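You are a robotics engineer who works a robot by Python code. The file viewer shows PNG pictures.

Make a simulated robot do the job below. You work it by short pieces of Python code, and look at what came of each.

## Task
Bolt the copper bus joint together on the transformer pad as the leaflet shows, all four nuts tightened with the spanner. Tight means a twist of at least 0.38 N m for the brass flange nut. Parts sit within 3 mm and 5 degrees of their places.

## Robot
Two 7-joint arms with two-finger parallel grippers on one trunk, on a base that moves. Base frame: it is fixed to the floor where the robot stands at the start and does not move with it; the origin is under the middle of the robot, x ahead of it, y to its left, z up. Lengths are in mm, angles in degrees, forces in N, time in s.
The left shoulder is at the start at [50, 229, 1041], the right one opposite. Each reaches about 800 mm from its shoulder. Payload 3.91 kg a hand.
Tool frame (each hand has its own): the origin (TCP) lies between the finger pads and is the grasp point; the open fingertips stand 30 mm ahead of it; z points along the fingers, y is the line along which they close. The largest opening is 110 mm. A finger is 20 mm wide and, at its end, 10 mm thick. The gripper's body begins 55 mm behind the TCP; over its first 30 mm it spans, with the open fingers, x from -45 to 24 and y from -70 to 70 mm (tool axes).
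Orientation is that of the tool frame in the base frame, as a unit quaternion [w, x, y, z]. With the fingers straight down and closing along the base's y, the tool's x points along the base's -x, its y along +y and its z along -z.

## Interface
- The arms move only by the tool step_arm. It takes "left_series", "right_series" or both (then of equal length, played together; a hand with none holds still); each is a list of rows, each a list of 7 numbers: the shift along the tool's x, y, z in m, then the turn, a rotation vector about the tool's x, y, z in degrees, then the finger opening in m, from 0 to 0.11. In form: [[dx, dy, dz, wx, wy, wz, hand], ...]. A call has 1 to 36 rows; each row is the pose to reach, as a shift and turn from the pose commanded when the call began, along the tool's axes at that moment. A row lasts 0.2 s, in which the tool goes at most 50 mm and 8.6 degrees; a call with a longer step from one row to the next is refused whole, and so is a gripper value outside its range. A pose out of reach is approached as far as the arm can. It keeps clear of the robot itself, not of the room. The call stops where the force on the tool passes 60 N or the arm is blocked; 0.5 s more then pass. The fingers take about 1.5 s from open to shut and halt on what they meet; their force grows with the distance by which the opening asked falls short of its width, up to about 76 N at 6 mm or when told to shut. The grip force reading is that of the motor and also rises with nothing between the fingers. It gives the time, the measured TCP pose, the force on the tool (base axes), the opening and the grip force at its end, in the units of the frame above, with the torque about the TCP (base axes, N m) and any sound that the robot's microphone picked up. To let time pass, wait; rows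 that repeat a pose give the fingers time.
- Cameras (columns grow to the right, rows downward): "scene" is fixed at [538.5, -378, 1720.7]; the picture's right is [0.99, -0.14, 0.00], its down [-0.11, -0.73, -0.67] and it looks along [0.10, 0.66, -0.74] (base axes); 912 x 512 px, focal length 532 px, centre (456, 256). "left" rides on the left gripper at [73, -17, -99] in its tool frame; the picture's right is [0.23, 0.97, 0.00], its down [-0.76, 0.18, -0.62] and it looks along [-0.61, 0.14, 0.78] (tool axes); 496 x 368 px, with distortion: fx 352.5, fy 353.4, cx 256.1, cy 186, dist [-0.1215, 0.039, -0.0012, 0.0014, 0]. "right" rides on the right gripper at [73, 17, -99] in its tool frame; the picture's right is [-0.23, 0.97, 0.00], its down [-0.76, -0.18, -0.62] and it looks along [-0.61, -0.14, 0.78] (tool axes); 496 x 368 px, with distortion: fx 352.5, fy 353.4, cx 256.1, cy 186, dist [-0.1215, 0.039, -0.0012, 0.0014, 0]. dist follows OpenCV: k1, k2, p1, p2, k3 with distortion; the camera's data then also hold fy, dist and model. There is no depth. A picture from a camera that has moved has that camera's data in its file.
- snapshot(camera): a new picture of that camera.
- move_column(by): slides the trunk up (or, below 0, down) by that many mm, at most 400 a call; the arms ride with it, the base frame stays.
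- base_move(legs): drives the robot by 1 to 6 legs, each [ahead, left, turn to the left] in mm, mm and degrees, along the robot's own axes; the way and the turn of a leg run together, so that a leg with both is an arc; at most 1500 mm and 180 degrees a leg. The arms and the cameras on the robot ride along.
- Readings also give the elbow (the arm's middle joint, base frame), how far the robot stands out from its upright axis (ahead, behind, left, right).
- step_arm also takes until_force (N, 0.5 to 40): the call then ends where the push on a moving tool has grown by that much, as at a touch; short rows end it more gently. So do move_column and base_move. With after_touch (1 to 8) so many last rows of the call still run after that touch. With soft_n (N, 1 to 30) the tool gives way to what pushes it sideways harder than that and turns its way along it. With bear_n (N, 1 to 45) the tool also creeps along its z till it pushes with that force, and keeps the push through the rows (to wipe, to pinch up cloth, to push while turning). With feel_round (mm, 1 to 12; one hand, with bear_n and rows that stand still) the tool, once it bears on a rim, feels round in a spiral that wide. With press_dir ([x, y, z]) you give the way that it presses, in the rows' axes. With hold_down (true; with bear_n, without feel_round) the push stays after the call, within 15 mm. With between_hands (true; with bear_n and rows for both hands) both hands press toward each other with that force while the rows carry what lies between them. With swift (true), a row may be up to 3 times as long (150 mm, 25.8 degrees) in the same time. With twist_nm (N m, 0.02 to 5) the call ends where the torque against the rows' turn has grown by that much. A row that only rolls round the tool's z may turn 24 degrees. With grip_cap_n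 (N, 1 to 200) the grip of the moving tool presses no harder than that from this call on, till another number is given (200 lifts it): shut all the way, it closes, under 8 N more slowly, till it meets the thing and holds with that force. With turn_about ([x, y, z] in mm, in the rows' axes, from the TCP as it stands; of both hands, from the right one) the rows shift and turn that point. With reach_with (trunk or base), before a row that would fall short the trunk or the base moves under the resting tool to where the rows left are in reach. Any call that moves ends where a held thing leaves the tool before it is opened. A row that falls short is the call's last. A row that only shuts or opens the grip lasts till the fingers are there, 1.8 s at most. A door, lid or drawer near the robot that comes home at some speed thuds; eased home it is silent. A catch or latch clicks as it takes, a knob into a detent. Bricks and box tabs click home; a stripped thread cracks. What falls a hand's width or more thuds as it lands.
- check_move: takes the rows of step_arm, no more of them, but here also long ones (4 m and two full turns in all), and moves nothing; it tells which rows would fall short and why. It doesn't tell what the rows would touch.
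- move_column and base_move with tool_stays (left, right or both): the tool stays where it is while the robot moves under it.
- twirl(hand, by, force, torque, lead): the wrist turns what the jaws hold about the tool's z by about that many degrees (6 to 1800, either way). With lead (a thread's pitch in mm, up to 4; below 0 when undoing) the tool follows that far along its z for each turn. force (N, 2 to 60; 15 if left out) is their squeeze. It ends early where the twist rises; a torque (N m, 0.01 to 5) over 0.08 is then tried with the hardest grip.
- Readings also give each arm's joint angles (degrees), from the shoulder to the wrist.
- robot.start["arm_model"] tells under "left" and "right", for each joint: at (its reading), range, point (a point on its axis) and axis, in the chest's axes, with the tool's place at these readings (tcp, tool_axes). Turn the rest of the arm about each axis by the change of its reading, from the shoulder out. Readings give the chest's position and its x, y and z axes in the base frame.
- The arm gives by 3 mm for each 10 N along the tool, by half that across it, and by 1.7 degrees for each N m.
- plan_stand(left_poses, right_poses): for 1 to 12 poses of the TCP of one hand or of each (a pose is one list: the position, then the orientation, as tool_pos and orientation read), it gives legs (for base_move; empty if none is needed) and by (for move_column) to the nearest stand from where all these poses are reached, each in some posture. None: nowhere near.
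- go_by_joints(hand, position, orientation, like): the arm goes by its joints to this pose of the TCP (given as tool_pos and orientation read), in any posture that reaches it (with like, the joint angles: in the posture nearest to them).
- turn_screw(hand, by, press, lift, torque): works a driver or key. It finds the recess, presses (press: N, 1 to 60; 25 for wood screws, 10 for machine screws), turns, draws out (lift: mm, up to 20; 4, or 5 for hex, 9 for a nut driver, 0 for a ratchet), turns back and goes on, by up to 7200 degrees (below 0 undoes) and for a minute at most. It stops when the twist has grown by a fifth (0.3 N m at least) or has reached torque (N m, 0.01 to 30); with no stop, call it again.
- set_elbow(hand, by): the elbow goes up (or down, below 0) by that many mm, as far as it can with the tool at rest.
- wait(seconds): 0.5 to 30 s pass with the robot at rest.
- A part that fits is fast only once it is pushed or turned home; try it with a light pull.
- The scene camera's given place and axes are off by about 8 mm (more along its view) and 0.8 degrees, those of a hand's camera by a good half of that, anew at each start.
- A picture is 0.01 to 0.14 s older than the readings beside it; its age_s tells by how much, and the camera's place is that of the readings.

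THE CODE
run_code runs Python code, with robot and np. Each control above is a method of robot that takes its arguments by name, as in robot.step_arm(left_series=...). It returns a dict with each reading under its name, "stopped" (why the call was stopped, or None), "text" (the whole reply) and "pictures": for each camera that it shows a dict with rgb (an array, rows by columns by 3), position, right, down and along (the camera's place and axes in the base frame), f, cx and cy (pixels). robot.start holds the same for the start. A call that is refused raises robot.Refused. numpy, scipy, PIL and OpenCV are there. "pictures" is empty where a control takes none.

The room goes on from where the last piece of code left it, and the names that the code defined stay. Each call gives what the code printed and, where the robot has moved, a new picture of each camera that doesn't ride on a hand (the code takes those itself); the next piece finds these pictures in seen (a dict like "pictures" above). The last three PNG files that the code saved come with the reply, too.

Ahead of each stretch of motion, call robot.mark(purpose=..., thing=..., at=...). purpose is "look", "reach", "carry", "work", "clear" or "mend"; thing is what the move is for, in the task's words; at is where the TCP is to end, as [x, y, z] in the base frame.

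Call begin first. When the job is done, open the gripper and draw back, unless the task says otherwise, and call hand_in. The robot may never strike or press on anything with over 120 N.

Request:
begin()

```text
The code runs in /workdir/runs/start0.
t: 0.0
left_tool_pos: [289.8, 299.4, 1207.9]
left_orientation: [0.0, 0.0, 1.0, 0.0]
left_force: [-0.5, 0.0, -0.1]
left_ft_torque: [-0.01, 0.0, -0.02]
left_width: 110.1
left_finger_force: 0.0
left_joint angles: [-0.1, 133.1, 41.7, 96.6, -36.6, 113.7, -144.2]
left_elbow: [64.3, 445.8, 1264.1]
right_tool_pos: [347.9, 53.6, 1185.7]
right_orientation: [0.0, 0.0, 1.0, 0.001]
right_force: [0.4, 0.3, -0.3]
right_ft_torque: [0.01, -0.02, -0.01]
right_width: 109.9
right_finger_force: 0.0
right_joint angles: [128.4, -0.5, -74.6, 67.4, -56.8, 115.2, -99.1]
right_elbow: [291.0, -206.4, 1237.9]
trunk travel left (down, up): [-261.0, 242.0]
robot x, y, heading: [3.7, -5.7, -0.1]
stands out: [393.0, 295.0, 521.0, 295.0]
chest position: [-0.1, 0.3, 1040.4]
chest axes: [[1.0, 0.0, 0.0], [0.0, 1.0, 0.0], [0.0, 0.0, 1.0]]
at 0 s; pictures: scene
```

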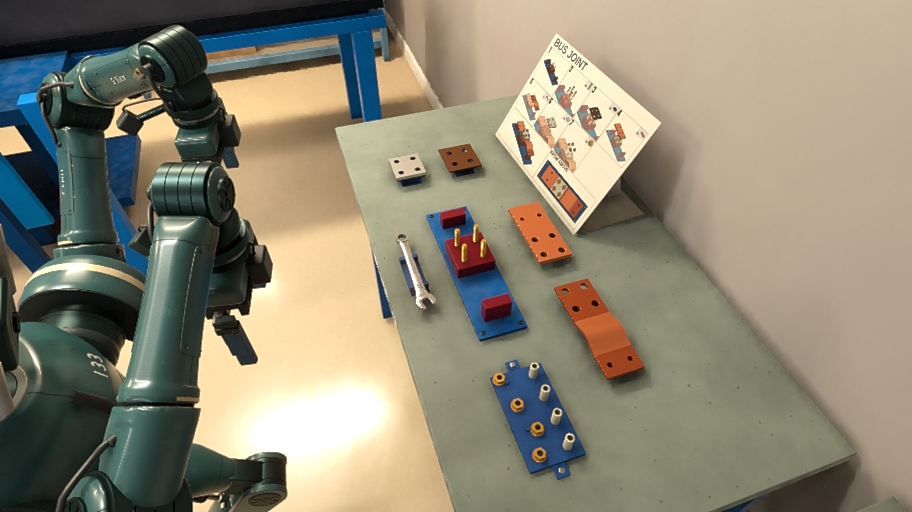

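```python
import numpy as np, cv2, json
from PIL import Image
print(robot.start.keys())
print(robot.start['arm_model'])
print([m for m in dir(robot) if not m.startswith('_')])
P={}
for c in ['scene','left','right']:
    r=robot.snapshot(camera=c)
    p=r['pictures'][c]; P[c]=p
    print(c,{k:v for k,v in p.items() if k!='rgb'})
    Image.fromarray(p['rgb']).save(f'{c}0.png')
im=Image.fromarray(P['scene']['rgb']).crop((480,20,680,245)).resize((1000,1125),Image.LANCZOS); im.save('leaf.png')
```

```text
dict_keys(['stopped', 'text', 't', 'left_tool_pos', 'left_orientation', 'left_force', 'left_ft_torque', 'left_width', 'left_finger_force', 'left_joint angles', 'left_elbow', 'right_tool_pos', 'right_orientation', 'right_force', 'right_ft_torque', 'right_width', 'right_finger_force', 'right_joint angles', 'right_elbow', 'trunk travel left (down, up)', 'robot x, y, heading', 'stands out', 'chest position', 'chest axes', 'pictures', 'arm_model'])
{'left': {'at': [-0.12, 133.14, 41.68, 96.59, -36.64, 113.7, -144.22], 'range': [[-66.0, 170.0], [-23.0, 147.0], [-147.0, 147.0], [2.0, 144.0], [-164.0, 164.0], [-115.0, 115.0], [-172.0, 172.0]], 'point': [[50.0, 164.6, 0.0], [50.0, 229.0, 0.0], [50.1, 296.9, 63.6], [65.4, 446.1, 221.6], [138.5, 408.2, 274.9], [290.0, 298.9, 356.9], [290.0, 298.9, 301.9]], 'axis': [[0.0, -1.0, 0.0], [1.0, 0.0, -0.0022], [-0.0015, -0.7297, -0.6838], [0.6638, 0.5107, -0.5464], [-0.7428, 0.5354, -0.402], [0.5847, 0.8113, 0.0], [0.0, 0.0, 1.0]], 'slides': [False, False, False, False, False, False, False], 'tcp': [290.0, 298.9, 166.9], 'tool_axes': [[-1.0, 0.0001, 0.0], [0.0001, 1.0, 0.0], [0.0, 0.0, -1.0]]}, 'right': {'at': [128.38, -0.51, -74.64, 67.41, -56.8, 115.16, -99.09], 'range': [[-66.0, 170.0], [-23.0, 147.0], [-147.0, 147.0], [2.0, 144.0], [-164.0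, 164.0], [-115.0, 115.0], [-172.0, 172.0]], 'point': [[50.0, -164.6, 0.0], [50.0, -229.0, 0.0], [122.9, -228.2, 57.7], [289.6, -207.0, 196.5], [319.1, -128.4, 247.3], [348.3, 53.9, 334.0], [348.3, 53.9, 279.0]], 'axis': [[0.0, -1.0, 0.0], [0.6209, 0.0, -0.7839], [0.7839, 0.0089, 0.6209], [-0.5969, -0.2648, 0.7574], [0.143, 0.8937, 0.4252], [-0.9874, 0.158, 0.0001], [0.0, 0.0001, -1.0]], 'slides': [False, False, False, False, False, False, False], 'tcp': [348.3, 53.9, 144.0], 'tool_axes': [[-1.0, 0.0, 0.0], [0.0, 1.0, 0.0001], [0.0, 0.0001, -1.0]]}}
['Refused', 'start']
scene {'position': array([ 538.5, -378. , 1720.7]), 'right': array([ 0.9894, -0.1449,  0.    ]), 'down': array([-0.1076, -0.7343, -0.6703]), 'along': array([ 0.0971,  0.6632, -0.7421]), 'f': 532.0, 'cx': 456.0, 'cy': 256.0, 'age_s': 0.104}
left {'position': array([ 214.9,  281.4, 1306.2]), 'right': array([-2.268e-01,  9.740e-01,  4.000e-04]), 'down': array([0.7612, 0.177 , 0.6239]), 'along': array([ 0.6075,  0.1418, -0.7816]), 'f': 352.5, 'cx': 256.1, 'cy': 186.0, 'fy': 353.4, 'dist': array([-0.1215,  0.039 , -0.0012,  0.0014,  0.    ]), 'model': 'radial', 'age_s': 0.03}
right {'position': array([ 274.7,   69.9, 1283.5]), 'right': array([2.276e-01, 9.737e-01, 5.000e-04]), 'down': array([ 0.7615, -0.1784,  0.6231]), 'along': array([ 0.6069, -0.1414, -0.7821]), 'f': 352.5, 'cx': 256.1, 'cy': 186.0, 'fy': 353.4, 'dist': array([-0.1215,  0.039 , -0.0012,  0.0014,  0.    ]), 'model': 'radial', 'age_s': 0.035}
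at 0 s; pictures: left0.png, right0.png, leaf.png
```

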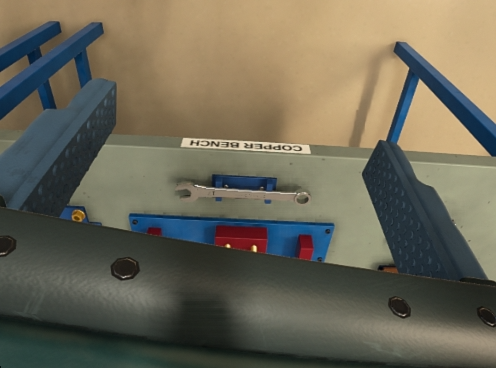

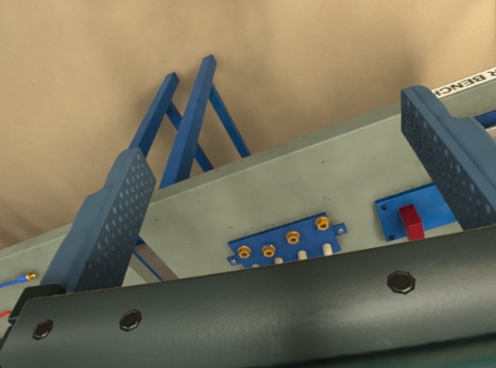

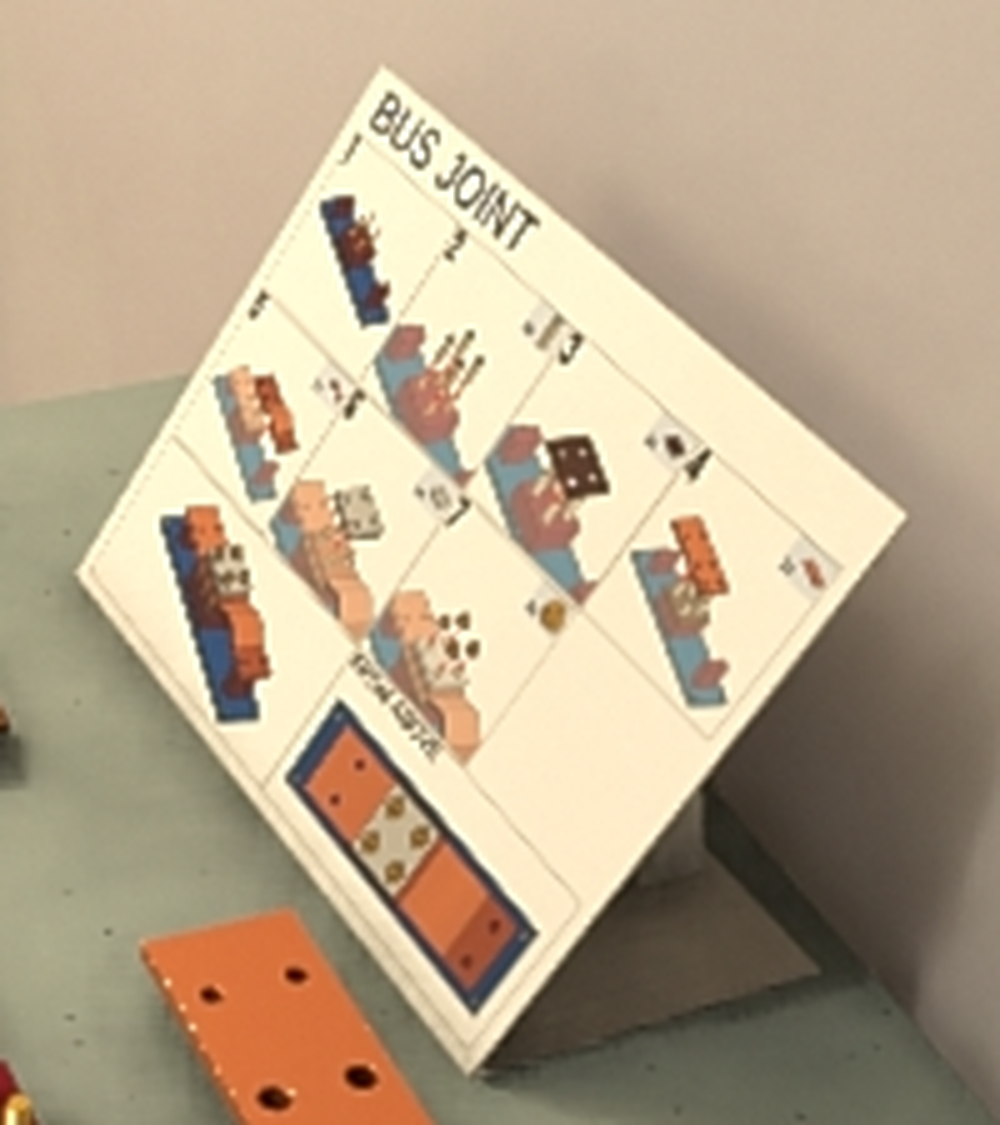

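```python
def avgshot(c,n=6):
    ims=[]
    for i in range(n):
        p=robot.snapshot(camera=c)['pictures'][c]; ims.append(p['rgb'].astype(float))
    p=dict(p); p['rgb']=np.clip(np.mean(ims,0),0,255).astype(np.uint8); return p
S0=avgshot('scene',10)
src=np.float32([[480+381/5,20+66/5],[480+907/5,20+515/5],[480+472/5,20+1072/5],[480+77/5,20+572/5]])-0.5
W,H=1300,1200
M=cv2.getPerspectiveTransform(src,np.float32([[0,0],[W,0],[W,H],[0,H]]))
Image.fromarray(cv2.warpPerspective(S0['rgb'],M,(W,H),flags=cv2.INTER_LANCZOS4)).save('leaf.png')
def crop(p,box,s,name):
    im=Image.fromarray(p['rgb']).crop(box); im=im.resize((im.width*s,im.height*s),Image.LANCZOS); im.save(name)
crop(S0,(375,130,595,350),6,'a.png')
crop(S0,(470,265,670,490),6,'b.png')
```

```text
at 0 s; pictures: leaf.png, a.png, b.png
```

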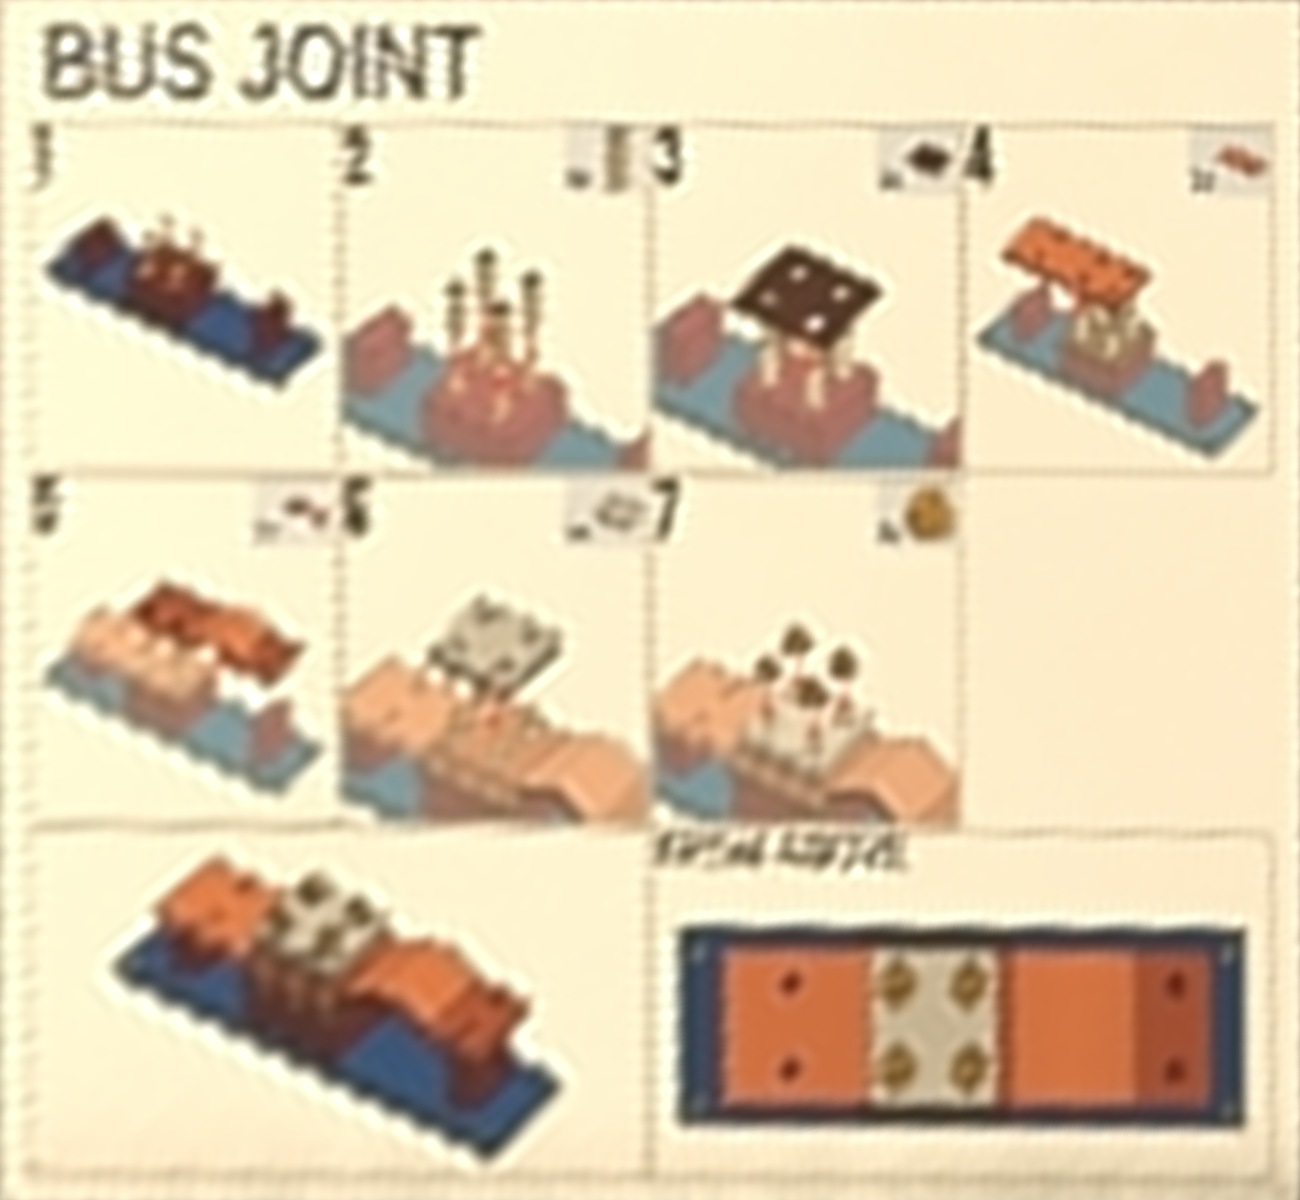

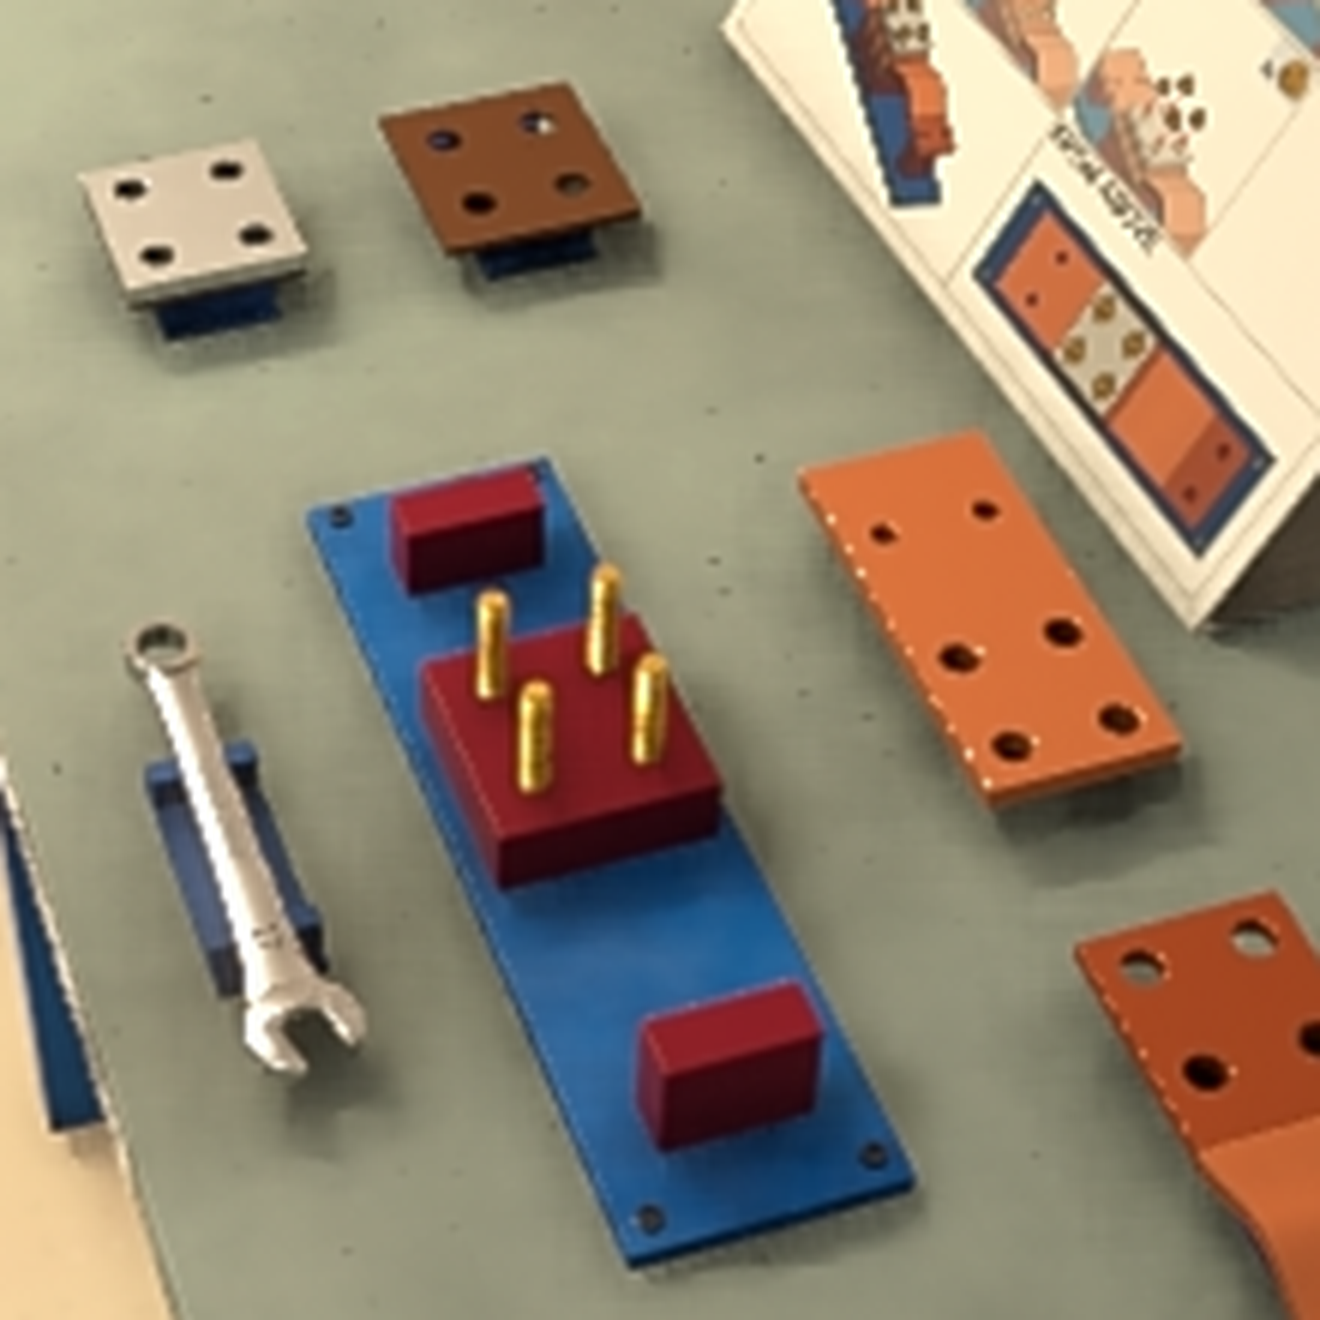

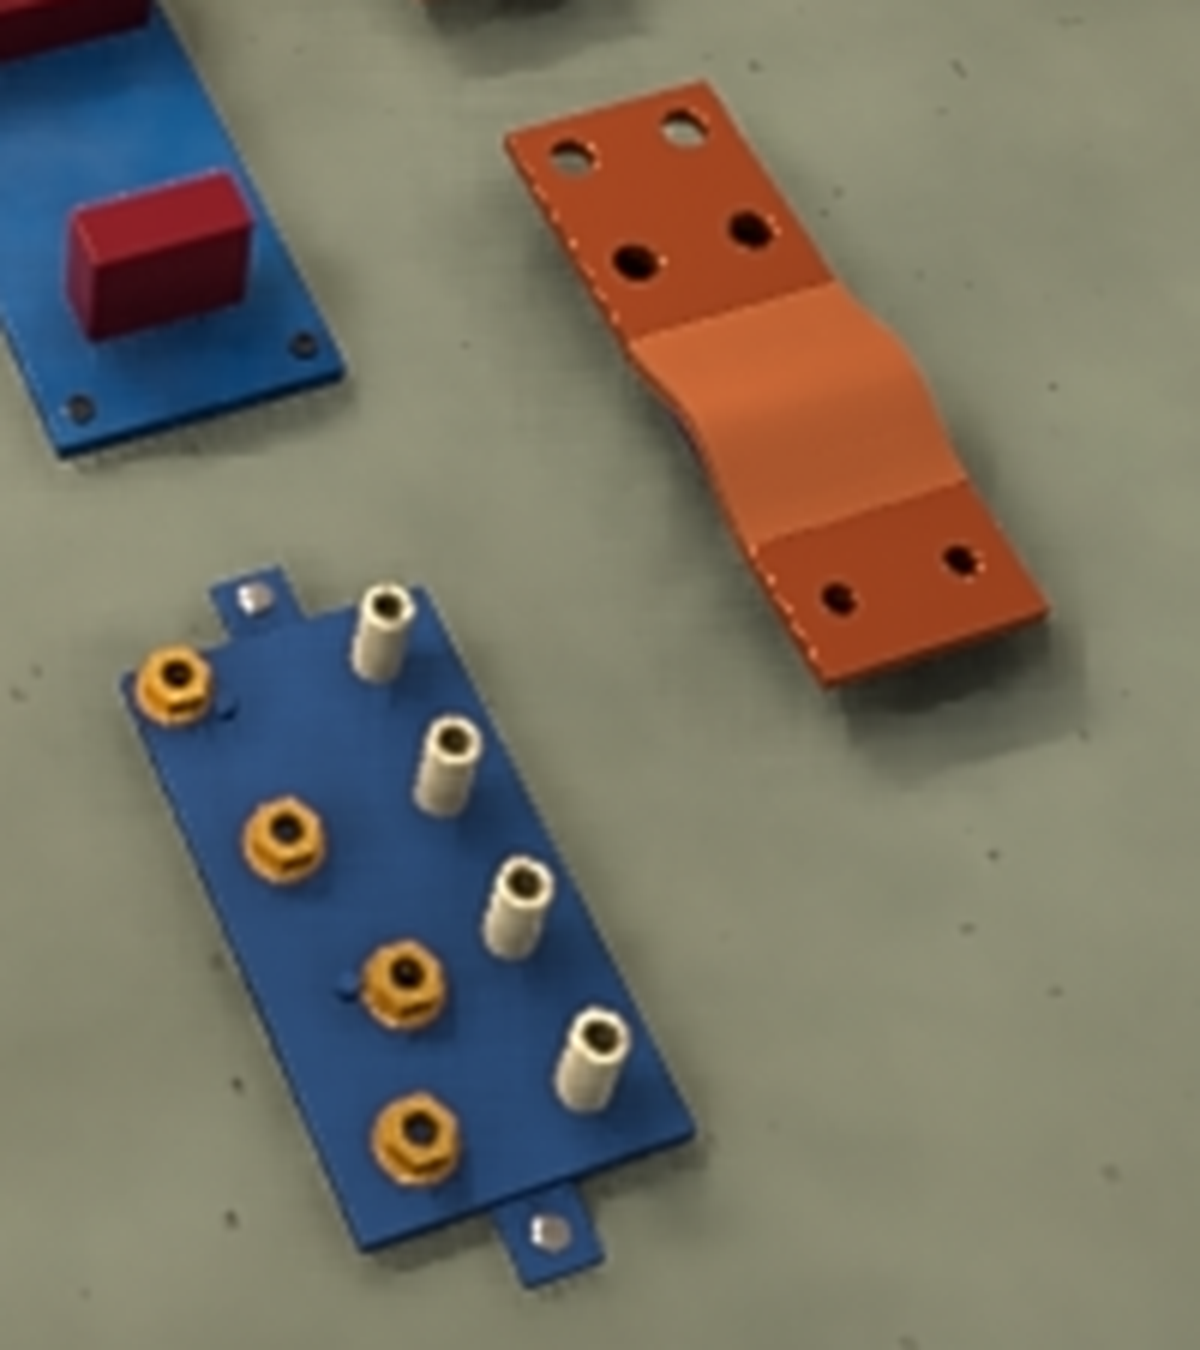

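```python
L0=avgshot('left',6); R0=avgshot('right',6)
crop(L0,(110,160,350,280),6,'a.png')
crop(R0,(210,170,450,290),6,'b.png')
def ray(p,u,v):
    if 'dist' in p:
        K=np.array([[p['f'],0,p['cx']],[0,p['fy'],p['cy']],[0,0,1]])
        x,y=cv2.undistortPointsIter(np.array([[[u,v]]],float),K,np.array(p['dist'],float),None,None,(3,50,1e-10))[0,0]
    else:
        x=(u-p['cx'])/p['f']; y=(v-p['cy'])/p['f']
    d=p['right']*x+p['down']*y+p['along']; return np.array(p['position'],float),d/np.linalg.norm(d)
def proj(p,X):
    X=np.atleast_2d(X)-p['position']; z=X@p['along']; x=X@p['right']/z; y=X@p['down']/z
    if 'dist' in p:
        k1,k2,p1,p2,k3=p['dist']; r2=x*x+y*y; s=1+k1*r2+k2*r2*r2+k3*r2**3
        x,y=x*s+2*p1*x*y+p2*(r2+2*x*x), y*s+p1*(r2+2*y*y)+2*p2*x*y
    return np.squeeze(np.c_[x*p['f']+p['cx'],y*p.get('fy',p['f'])+p['cy']])
def atz(p,u,v,z):
    o,d=ray(p,u,v); return o+d*(z-o[2])/d[2]
def tri(obs):
    A=np.zeros((3,3));b=np.zeros(3);rs=[]
    for p,u,v in obs:
        o,d=ray(p,u,v);Mx=np.eye(3)-np.outer(d,d);A+=Mx;b+=Mx@o;rs.append((o,Mx))
    X=np.linalg.solve(A,b); return X,[round(float(np.linalg.norm(Mx@(X-o))),1) for o,Mx in rs]
np.set_printoptions(precision=2,suppress=True)
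```

```text
at 0 s; pictures: a.png, b.png
```

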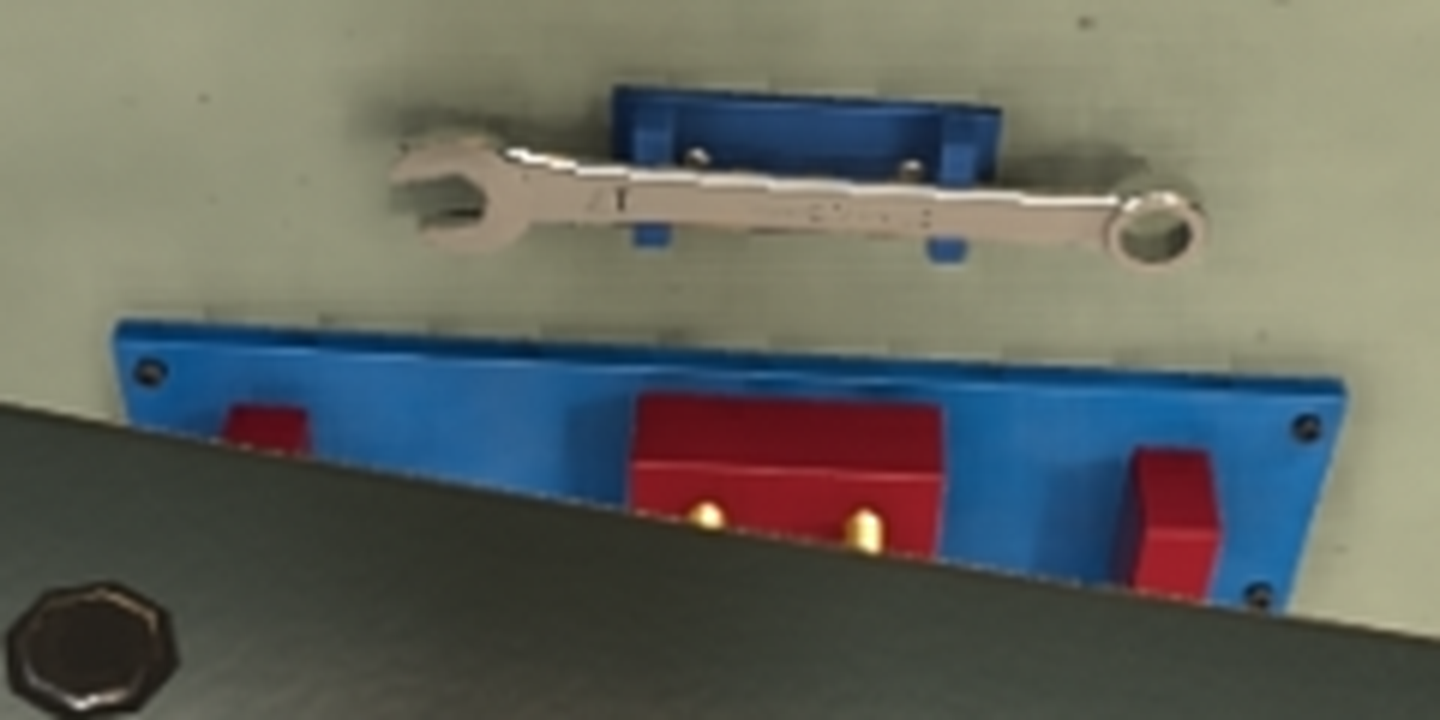

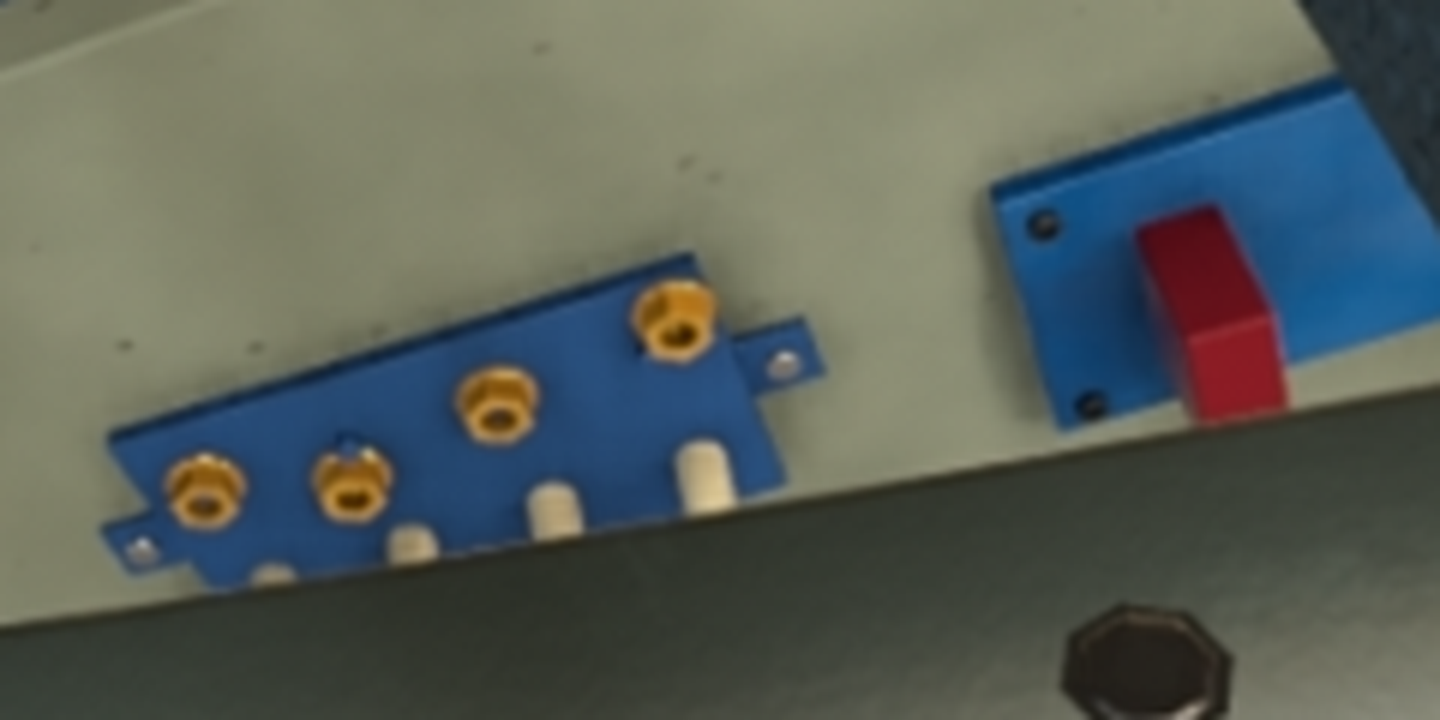

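```python
def cc(p,ox,oy,s): return lambda u,v:(p,ox+u/s-0.5,oy+v/s-0.5)
sa=cc(S0,375,130,6); sb=cc(S0,470,265,6); l0=cc(L0,110,160,6); r0=cc(R0,210,170,6)
F={'scrNR':[sa(650,1218),l0(149,372),r0(1043,224)],
'scrFR':[sa(873,1155),r0(1092,404)],
'scrNL':[sa(341,516),l0(1306,427)],
'scrFL':[sa(535,470),l0(1259,596)],
'blkNR':[sa(499,836),l0(632,461)],
'blkNL':[sa(421,664),l0(944,474)],
'ring':[sa(161,645),l0(1155,232)],
'nut1':[sb(177,673),r0(679,335)],'nut2':[sb(287,828),r0(499,418)],'nut3':[sb(407,972),r0(353,498)],'nut4':[sb(421,1128),r0(205,504)],
'tb1':[sb(255,597),r0(785,364)],'tb2':[sb(550,1230),r0(142,551)],
'postR':[sa(660,1075),r0(1190,340)],'postL':[sa(409,535),l0(1143,528)]}
for k,o in F.items(): print(k,*tri(o))
print(tri(F['scrNR'][1:]))
```

```text
scrNR [669.82 175.6  881.23] [2.3, 2.8, 4.7]
scrFR [747.18 192.64 877.08] [3.2, 3.2]
scrNL [610.12 498.84 885.25] [0.5, 0.5]
scrFL [686.38 512.97 884.06] [1.7, 1.7]
blkNR [642.61 312.06 908.53] [0.7, 0.7]
blkNL [627.53 395.84 908.42] [0.2, 0.2]
ring [537.91 428.2  899.27] [0.5, 0.5]
nut1 [683.51  79.96 883.86] [4.0, 4.0]
nut2 [705.11  27.89 882.62] [4.2, 4.2]
nut3 [728.65 -18.35 882.2 ] [4.5, 4.5]
nut4 [722.2  -60.65 881.34] [4.8, 4.8]
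tb1 [713.8  108.01 872.42] [3.9, 3.9]
tb2 [751.47 -88.09 870.22] [4.7, 4.7]
postR [677.73 202.41 921.32] [3.6, 3.6]
postL [630.68 453.82 914.72] [0.9, 0.9]
(array([657.28, 176.41, 893.76]), [1.9, 1.9])
at 0 s; pictures: none, as the robot has not moved
```

```python
def A(o,z): return atz(o[0],o[1],o[2],z)
for n,(u,v) in {'tNL':(336,128),'tN':(455,511),'tFR':(857,455),'tFL':(520,97),'leafBL':(495.4,134.4),'leafBR':(574.4,234.4)}.items(): print(n,atz(S0,u,v,872))
for n,o,z in [('studb NL',sa(490,690),908),('studb FL',sa(600,667),908),('studb NR',sa(533,786),908),('studb FR',sa(647,756),908),
 ('studt NL',sa(492,598),950),('studt FL',sa(606,572),950),('studt NR',sa(537,690),950),('studt FR',sa(653,663),950),
 ('steel',sa(130,187),905),('steel',sa(226,169),905),('steel',sa(157,254),905),('steel',sa(255,234),905),
 ('steelc',sa(80,175),905),('steelc',sa(252,140),905),('steelc',sa(130,292),905),('steelc',sa(308,253),905),
 ('brown',sa(443,139),900),('brown',sa(538,122),900),('brown',sa(479,202),900),('brown',sa(574,184),900),
 ('brownc',sa(379,118),900),('brownc',sa(567,81),900),('brownc',sa(446,250),900),('brownc',sa(643,209),900),
 ('bar',sa(959,657),903),('bar',sa(1063,632),903),('bar',sa(1011,745),903),('bar',sa(1119,719),903),
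 ('barc',sa(798,470),903),('barc',sa(980,429),903),('barc',sa(990,793),903),('barc',sa(1183,742),903),
 ('link',sb(572,156),897),('link',sb(685,126),897),('link',sb(636,262),897),('link',sb(751,230),897),
 ('linkc',sb(505,137),897),('linkc',sb(706,80),897),('linkc',sb(827,682),897),('linkc',sb(1049,607),897),
 ('slb',sb(376,665),872),('slb',sb(442,797),872),('slb',sb(511,938),872),('slb',sb(584,1090),872),
 ('slt',sb(387,604),902),('slt',sb(453,739),902),('slt',sb(525,882),902),('slt',sb(601,1035),902)]:
    print(n,A(o,z))
print(robot.start['text'])
```

```text
tNL [392.11 896.98 872.  ]
tN [ 573.35 -129.39  872.  ]
tFR [1224.6  -139.24  872.  ]
tFL [927.45 977.42 872.  ]
leafBL [819.49 804.22 872.  ]
leafBR [920.38 406.45 872.  ]
studb NL [649.9  380.44 908.  ]
studb FL [689.85 385.84 908.  ]
studb NR [657.86 333.87 908.  ]
studb FR [698.72 341.81 908.  ]
studt NL [651.07 383.79 950.  ]
studt FL [691.66 390.59 950.  ]
studt NR [659.57 338.98 950.  ]
studt FR [699.88 345.62 950.  ]
steel [545.2  685.69 905.  ]
steel [585.3  691.91 905.  ]
steel [552.88 640.83 905.  ]
steel [593.06 647.79 905.  ]
steelc [525.35 696.64 905.  ]
steelc [597.81 709.87 905.  ]
steelc [540.48 618.68 905.  ]
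steelc [612.97 632.66 905.  ]
brown [677.64 705.6  900.  ]
brown [718.96 711.41 900.  ]
brown [686.56 661.49 900.  ]
brown [727.15 667.59 900.  ]
brownc [652.81 723.91 900.  ]
brownc [735.74 738.16 900.  ]
brownc [668.9  632.67 900.  ]
brownc [752.48 647.19 900.  ]
bar [817.87 376.9  903.  ]
bar [857.72 383.61 903.  ]
bar [825.43 333.02 903.  ]
bar [865.85 339.51 903.  ]
barc [781.65 480.79 903.  ]
barc [855.  493.2 903. ]
barc [812.7  312.44 903.  ]
barc [884.82 325.74 903.  ]
link [845.23 236.38 897.  ]
link [885.8  243.22 897.  ]
link [853.36 191.62 897.  ]
link [893.76 198.6  897.  ]
linkc [825.58 247.33 897.  ]
linkc [898.78 261.32 897.  ]
linkc [863.78  38.77 897.  ]
linkc [936.35  52.94 897.  ]
slb [742.59  76.32 872.  ]
slb [751.21  31.86 872.  ]
slb [759.44 -12.7  872.  ]
slb [767.39 -57.67 872.  ]
slt [743.33  79.24 902.  ]
slt [751.28  34.26 902.  ]
slt [759.74 -10.5  902.  ]
slt [767.94 -55.29 902.  ]
t: 0.0
left_tool_pos: [289.8, 299.4, 1207.9]
left_orientation: [0.0, 0.0, 1.0, 0.0]
left_force: [-0.5, 0.0, -0.1]
left_ft_torque: [-0.01, 0.0, -0.02]
left_width: 110.1
left_finger_force: 0.0
left_joint angles: [-0.1, 133.1, 41.7, 96.6, -36.6, 113.7, -144.2]
left_elbow: [64.3, 445.8, 1264.1]
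right_tool_pos: [347.9, 53.6, 1185.7]
right_orientation: [0.0, 0.0, 1.0, 0.001]
right_force: [0.4, 0.3, -0.3]
right_ft_torque: [0.01, -0.02, -0.01]
right_width: 109.9
right_finger_force: 0.0
right_joint angles: [128.4, -0.5, -74.6, 67.4, -56.8, 115.2, -99.1]
right_elbow: [291.0, -206.4, 1237.9]
trunk travel left (down, up): [-261.0, 242.0]
robot x, y, heading: [3.7, -5.7, -0.1]
stands out: [393.0, 295.0, 521.0, 295.0]
chest position: [-0.1, 0.3, 1040.4]
chest axes: [[1.0, 0.0, 0.0], [0.0, 1.0, 0.0], [0.0, 0.0, 1.0]]
at 0 s; pictures: none, as the robot has not moved
```

```python
crop(S0,(0,0,400,512),3,'a.png')
from scipy.spatial.transform import Rotation as Rot
def q2R(q): return Rot.from_quat([q[1],q[2],q[3],q[0]]).as_matrix()
def R2q(R):
    q=Rot.from_matrix(R).as_quat(); return [float(q[3]),float(q[0]),float(q[1]),float(q[2])]
def Rz(a): return Rot.from_euler('z',a,degrees=True).as_matrix()
def Ry(a): return Rot.from_euler('y',a,degrees=True).as_matrix()
def Rx(a): return Rot.from_euler('x',a,degrees=True).as_matrix()
RD=np.diag([-1.,1,-1])
def down(yaw): return Rz(yaw)@RD
def pose(p,R): return [float(x) for x in p]+R2q(R)
r=robot.plan_stand(left_poses=[pose([569,666,930],down(10)),pose([703,686,930],down(10)),pose([675,362,940],down(10)),pose([833,402,930],down(-80))],
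 right_poses=[pose([768,-56,920],down(10)),pose([675,362,940],down(10)),pose([880,150,920],down(100)),pose([550,350,920],down(100))])
print(r)
```

```text
{'stopped': None, 'text': 'legs: [[375.0, 150.0, 0.0], [0.0, 0.0, 15.0]]\nby: 100.0', 'legs': [[375.0, 150.0, 0.0], [0.0, 0.0, 15.0]], 'by': 100.0, 'pictures': {}}
at 0 s; pictures: scene, a.png
```

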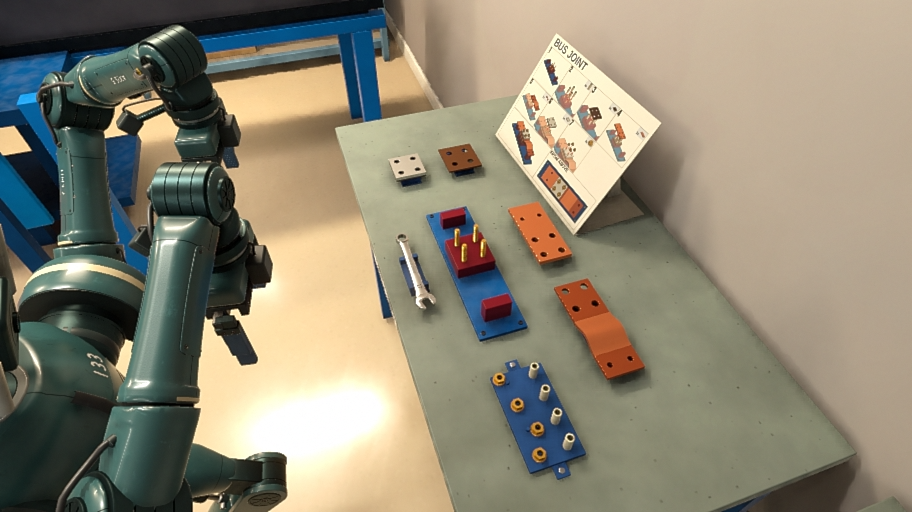

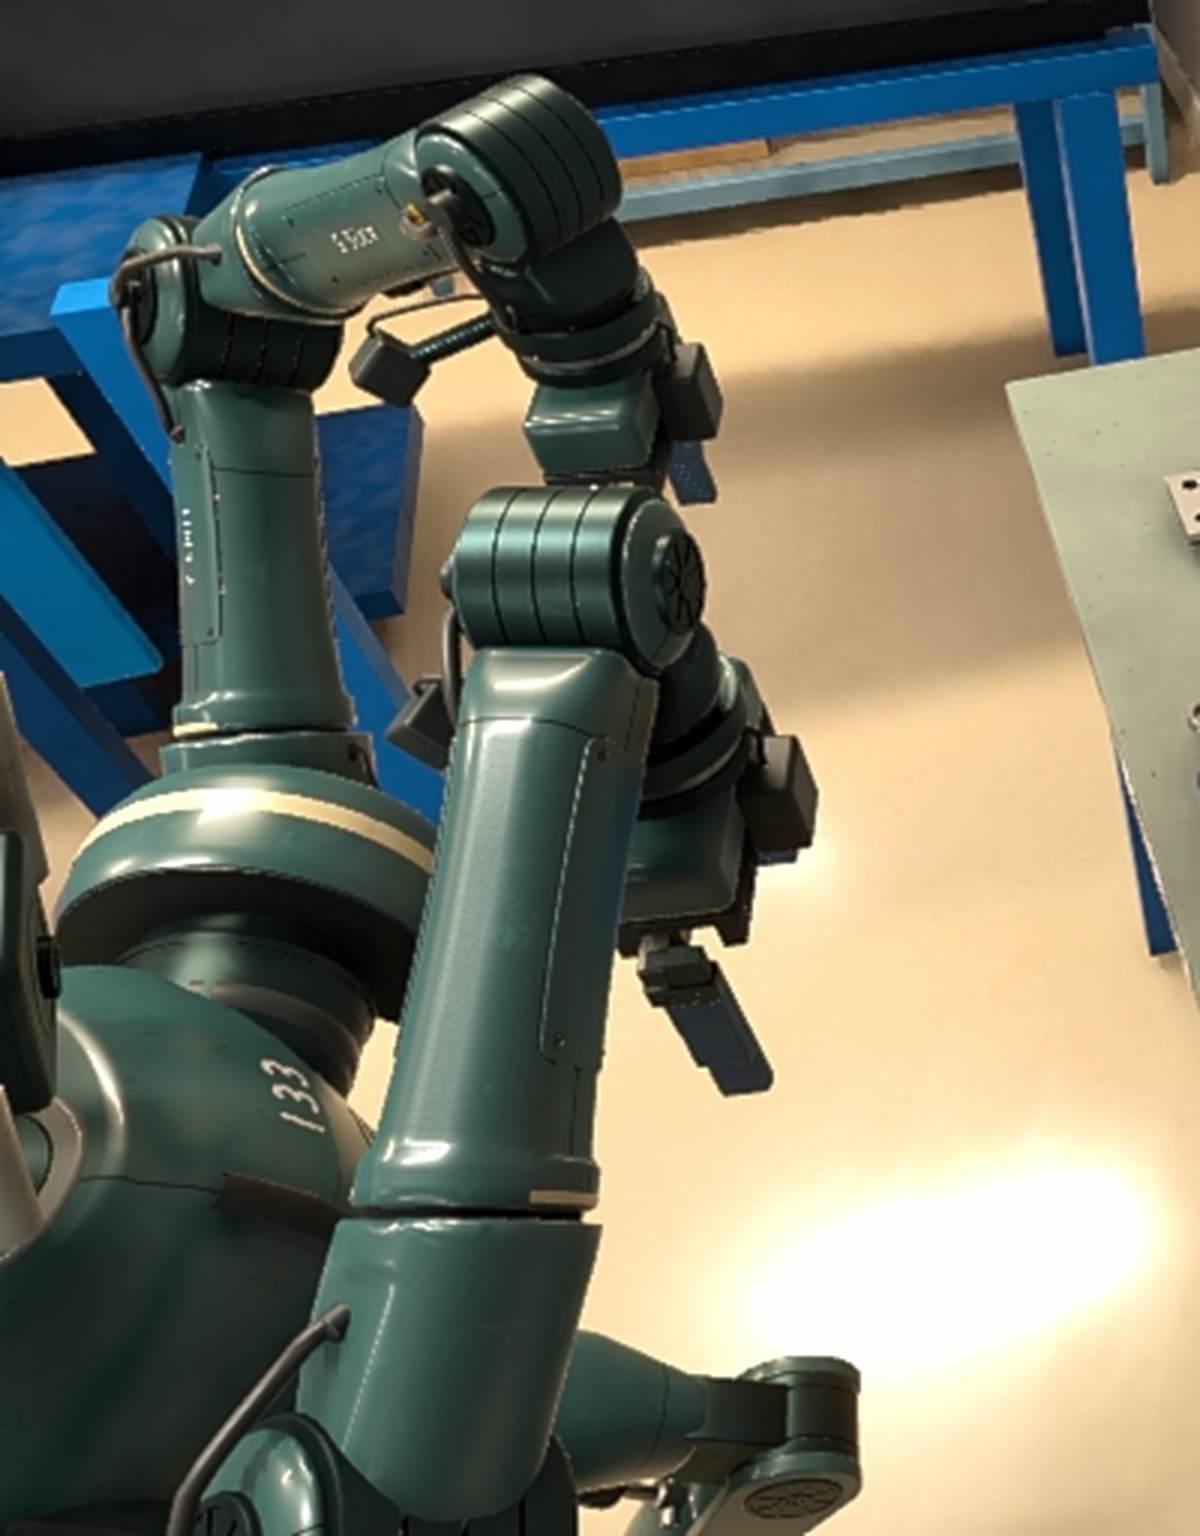

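```python
from scipy.optimize import least_squares
AM=robot.start['arm_model']
def fk(h,q):
    m=AM[h]; R=np.eye(3); t=np.zeros(3); pts=[]
    for i in range(7):
        a=np.array(m['axis'][i]); a=a/np.linalg.norm(a); p=np.array(m['point'][i])
        pts.append(R@p+t)
        Ri=cv2.Rodrigues(a*np.radians(q[i]-m['at'][i]))[0]
        t=R@(p-Ri@p)+t; R=R@Ri
    return R@np.array(m['tcp'])+t, R@np.array(m['tool_axes']).T, pts
def ik(h,p,R,q0,w=0.02):
    rg=np.array(AM[h]['range']); mid=rg.mean(1); half=(rg[:,1]-rg[:,0])/2
    def f(q):
        pp,RR,_=fk(h,q)
        return np.r_[pp-p,cv2.Rodrigues(RR@R.T)[0].ravel()*300,w*50*((q-mid)/half)**2]
    s=least_squares(f,np.clip(q0,rg[:,0]+.1,rg[:,1]-.1),bounds=(rg[:,0],rg[:,1]),max_nfev=60)
    return s.x,np.linalg.norm(s.fun[:6])
for h in ['left','right']:
    pts=np.array(AM[h]['point']); print(np.linalg.norm(pts[3]-pts[1]),np.linalg.norm(pts[5]-pts[3]))
# table frame u,v about pad centre
T={'right':[('sl4',17,-427,920,0),('sl1',17,-290,920,0),('pad',20,22,990,0),('pad',20,22,990,45),('padlow',-20,-22,940,0),('link',165,-244,930,90),('link',165,-244,930,-90),('linkup',165,-244,1000,-90),('linkpl',0,-70,960,-90),('span',-120,0,920,90),('bar',163,12,960,90)],
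'left':[('steel',-51,318,925,0),('brown',84,314,925,0),('pad',0,0,990,0),('bar',163,12,925,-90),('barup',163,12,970,-90),('bar',163,12,925,90),('barpl',0,45,960,-90),('span',-120,0,920,-90)]}
for D,V,Z in [(430,-40,1140),(400,-40,1140)]:
    print(D,V,Z)
    for h in T:
        for n,u,v,z,yaw in T[h]:
            q,e=ik(h,np.array([u+D,v-V,z-Z]),down(yaw),np.array([60,40,-40,60,-40,80,-60.]))
            print(h,n,yaw,q.round(),round(e,1),fk(h,q)[2][3].round())
```

```text
310.60606883961555 300.6976720894261
310.6515894052371 300.7004323242652
430 -40 1140
right sl4 0 [  81.   70.  -84.   99.  -94.   88. -151.] 0.0 [ 174. -513.  -18.]
right sl1 0 [  89.   55.  -94.  106.  -92.   85. -129.] 0.0 [ 245. -471.   -4.]
right pad 0 [ 102.    2.  -99.   79.  -76.   85. -105.] 0.0 [ 354. -222.   64.]
right pad 45 [ 101.    3.  -97.   79.  -78.   86. -150.] 0.0 [ 355. -223.   57.]
right padlow 0 [  98.   12. -101.   96.  -83.   80.  -97.] 0.0 [ 355. -274.   38.]
right link 90 [ 92.  27. -99.  61. -84.  84. 124.] 0.0 [ 335. -352.    9.]
right link -90 [ 92.  27. -98.  61. -85.  85. -56.] 0.0 [ 335. -353.    6.]
right linkup -90 [ 99.  27. -98.  60. -81.  91. -57.] 0.0 [ 333. -351.   43.]
right linkpl -90 [ 101.   20. -102.   98.  -81.   81.  -13.] 0.0 [ 344. -315.   54.]
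right span 90 [ 107.    5. -110.  112.  100.  -67.   12.] 0.0 [ 349. -235.   86.]
right bar 90 [ 91. -22. -88.  10. -91.  91. 123.] 0.3 [329. -93.   5.]
left steel 0 [  76.   78.  -80.  117.  -94.   89. -142.] 0.0 [131. 528. -16.]
left brown 0 [  89.   56.  -93.   84.  -90.   86. -152.] 0.0 [239. 475.  -5.]
left pad 0 [ 104.   22.  -99.   99.  -78.   84. -104.] 0.0 [338. 325.  66.]
left bar -90 [ 91.   6. -99.  49. -83.  84. 133.] 0.0 [360. 240.   3.]
left barup -90 [  97.    6. -102.   49.  -78.   86.  132.] 0.0 [359. 240.  34.]
left bar 90 [ 91.   6. -98.  49. -85.  85. -47.] 0.0 [360. 241.   1.]
left barpl -90 [ 98.  30. -98. 104. -84.  85. 164.] 0.0 [326. 366.  35.]
left span -90 [  52.   21.  -61.  122. -115.  115.  172.] 32.9 [ 289.  323. -175.]
400 -40 1140
right sl4 0 [  76.   75.  -79.  106.  -94.   89. -149.] 0.0 [ 149. -523.  -21.]
right sl1 0 [  90.   59.  -96.  113.  -92.   85. -125.] 0.0 [ 229. -483.   -2.]
right pad 0 [103.   4. -98.  86. -76.  84. -99.] 0.0 [ 353. -230.   68.]
right pad 45 [ 102.    4.  -97.   86.  -77.   85. -144.] 0.0 [ 354. -230.   64.]
right padlow 0 [  99.   12. -102.  103.  -83.   79.  -91.] 0.0 [ 354. -276.   47.]
right link 90 [  93.   32. -100.   72.  -85.   83.  129.] 0.0 [ 322. -378.   13.]
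right link -90 [ 93.  32. -99.  72. -86.  84. -50.] 0.0 [ 322. -379.   10.]
right linkup -90 [ 101.   32. -100.   72.  -80.   89.  -51.] 0.0 [ 319. -377.   49.]
right linkpl -90 [ 102.   21. -102.  105.  -81.   80.   -8.] 0.0 [ 341. -321.   58.]
right span 90 [ 94.   7. -99. 116.  90. -81.  19.] 0.0 [ 360. -246.   19.]
right bar 90 [ 94.  -9. -98.  41. -81.  88. 139.] 0.0 [ 353. -163.   19.]
left steel 0 [  75.   83.  -79.  123.  -94.   88. -140.] 0.0 [106. 534. -11.]
left brown 0 [  87.   61.  -91.   92.  -91.   87. -149.] 0.0 [217. 491.  -8.]
left pad 0 [105.  23. -99. 106. -78.  83. -99.] 0.0 [334. 332.  71.]
left bar -90 [  97.   10. -108.   62.  -76.   78.  140.] 0.0 [357. 264.  31.]
left barup -90 [ 100.   11. -104.   62.  -76.   84.  140.] 0.0 [355. 267.  48.]
left bar 90 [ 92.  11. -99.  62. -84.  83. -40.] 0.0 [358. 269.   7.]
left barpl -90 [ 105.   30. -106.  111.  -80.   78.  168.] 0.0 [319. 369.  68.]
left span -90 [  48.   22.  -60.  127. -117.  115.  172.] 49.1 [ 273.  331. -191.]
at 0 s; pictures: none, as the robot has not moved
```

```python
ST=dict(robot.start)
def upd(r):
    for k,v in r.items():
        if k not in('pictures','text'): ST[k]=v
    return r
SH={}
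def shot(c,name,n=4):
    ims=[]
    for i in range(n):
        r=robot.snapshot(camera=c); p=r['pictures'][c]; ims.append(p['rgb'].astype(float))
    upd(r)
    p=dict(p); p['rgb']=np.clip(np.mean(ims,0)+.5,0,255).astype(np.uint8); p['cam']=c
    if c!='scene':
        p['tp']=np.array(ST[c+'_tool_pos']); p['tR']=q2R(ST[c+'_orientation']); p['w']=ST[c+'_width']
    SH[name]=p; Image.fromarray(p['rgb']).save(f'raw_{name}.jpg',quality=97); return p
for n,p,c in[('S0',S0,'scene'),('L0',L0,'left'),('R0',R0,'right')]:
    p['cam']=c; SH[n]=p
    if c!='scene': p['tp']=np.array(ST[c+'_tool_pos']); p['tR']=q2R(ST[c+'_orientation']); p['w']=ST[c+'_width']
robot.mark(purpose='reach',thing='insulating sleeves on the bench',at=[475,250,1186])
r=upd(robot.base_move(legs=[[153,123,10]])); print(r['text'])
L1=shot('left','L1');R1=shot('right','R1');S1=shot('scene','S1')
print(robot.snapshot(camera='right')['text'])
crop(L1,(0,0,496,368),3,'a.png');crop(R1,(0,0,496,368),3,'b.png')
```

```text
t: 2.0
left_tool_pos: [377.1, 480.0, 1208.8]
left_orientation: [0.0, -0.086, 0.996, 0.0]
left_force: [0.3, 0.1, -0.4]
left_ft_torque: [-0.03, 0.02, -0.01]
left_width: 110.1
left_finger_force: 0.1
left_joint angles: [-0.1, 133.1, 41.7, 96.6, -36.6, 113.7, -144.2]
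left_elbow: [131.7, 586.7, 1260.6]
right_tool_pos: [476.4, 247.9, 1184.9]
right_orientation: [-0.001, -0.086, 0.996, 0.0]
right_force: [-0.8, -0.2, 0.1]
right_ft_torque: [0.02, -0.01, 0.0]
right_width: 109.9
right_finger_force: 0.1
right_joint angles: [128.4, -0.5, -74.6, 67.4, -56.8, 115.2, -99.1]
right_elbow: [465.2, -18.3, 1237.9]
trunk travel left (down, up): [-261.0, 242.0]
robot x, y, heading: [146.4, 138.7, 9.8]
stands out: [393.0, 295.0, 521.0, 295.0]
chest position: [141.3, 136.1, 1041.5]
chest axes: [[0.9851, 0.1721, -0.0001], [-0.1721, 0.9851, -0.0002], [0.0001, 0.0002, 1.0]]
taken
at 2 s; pictures: scene, a.png, b.png
```

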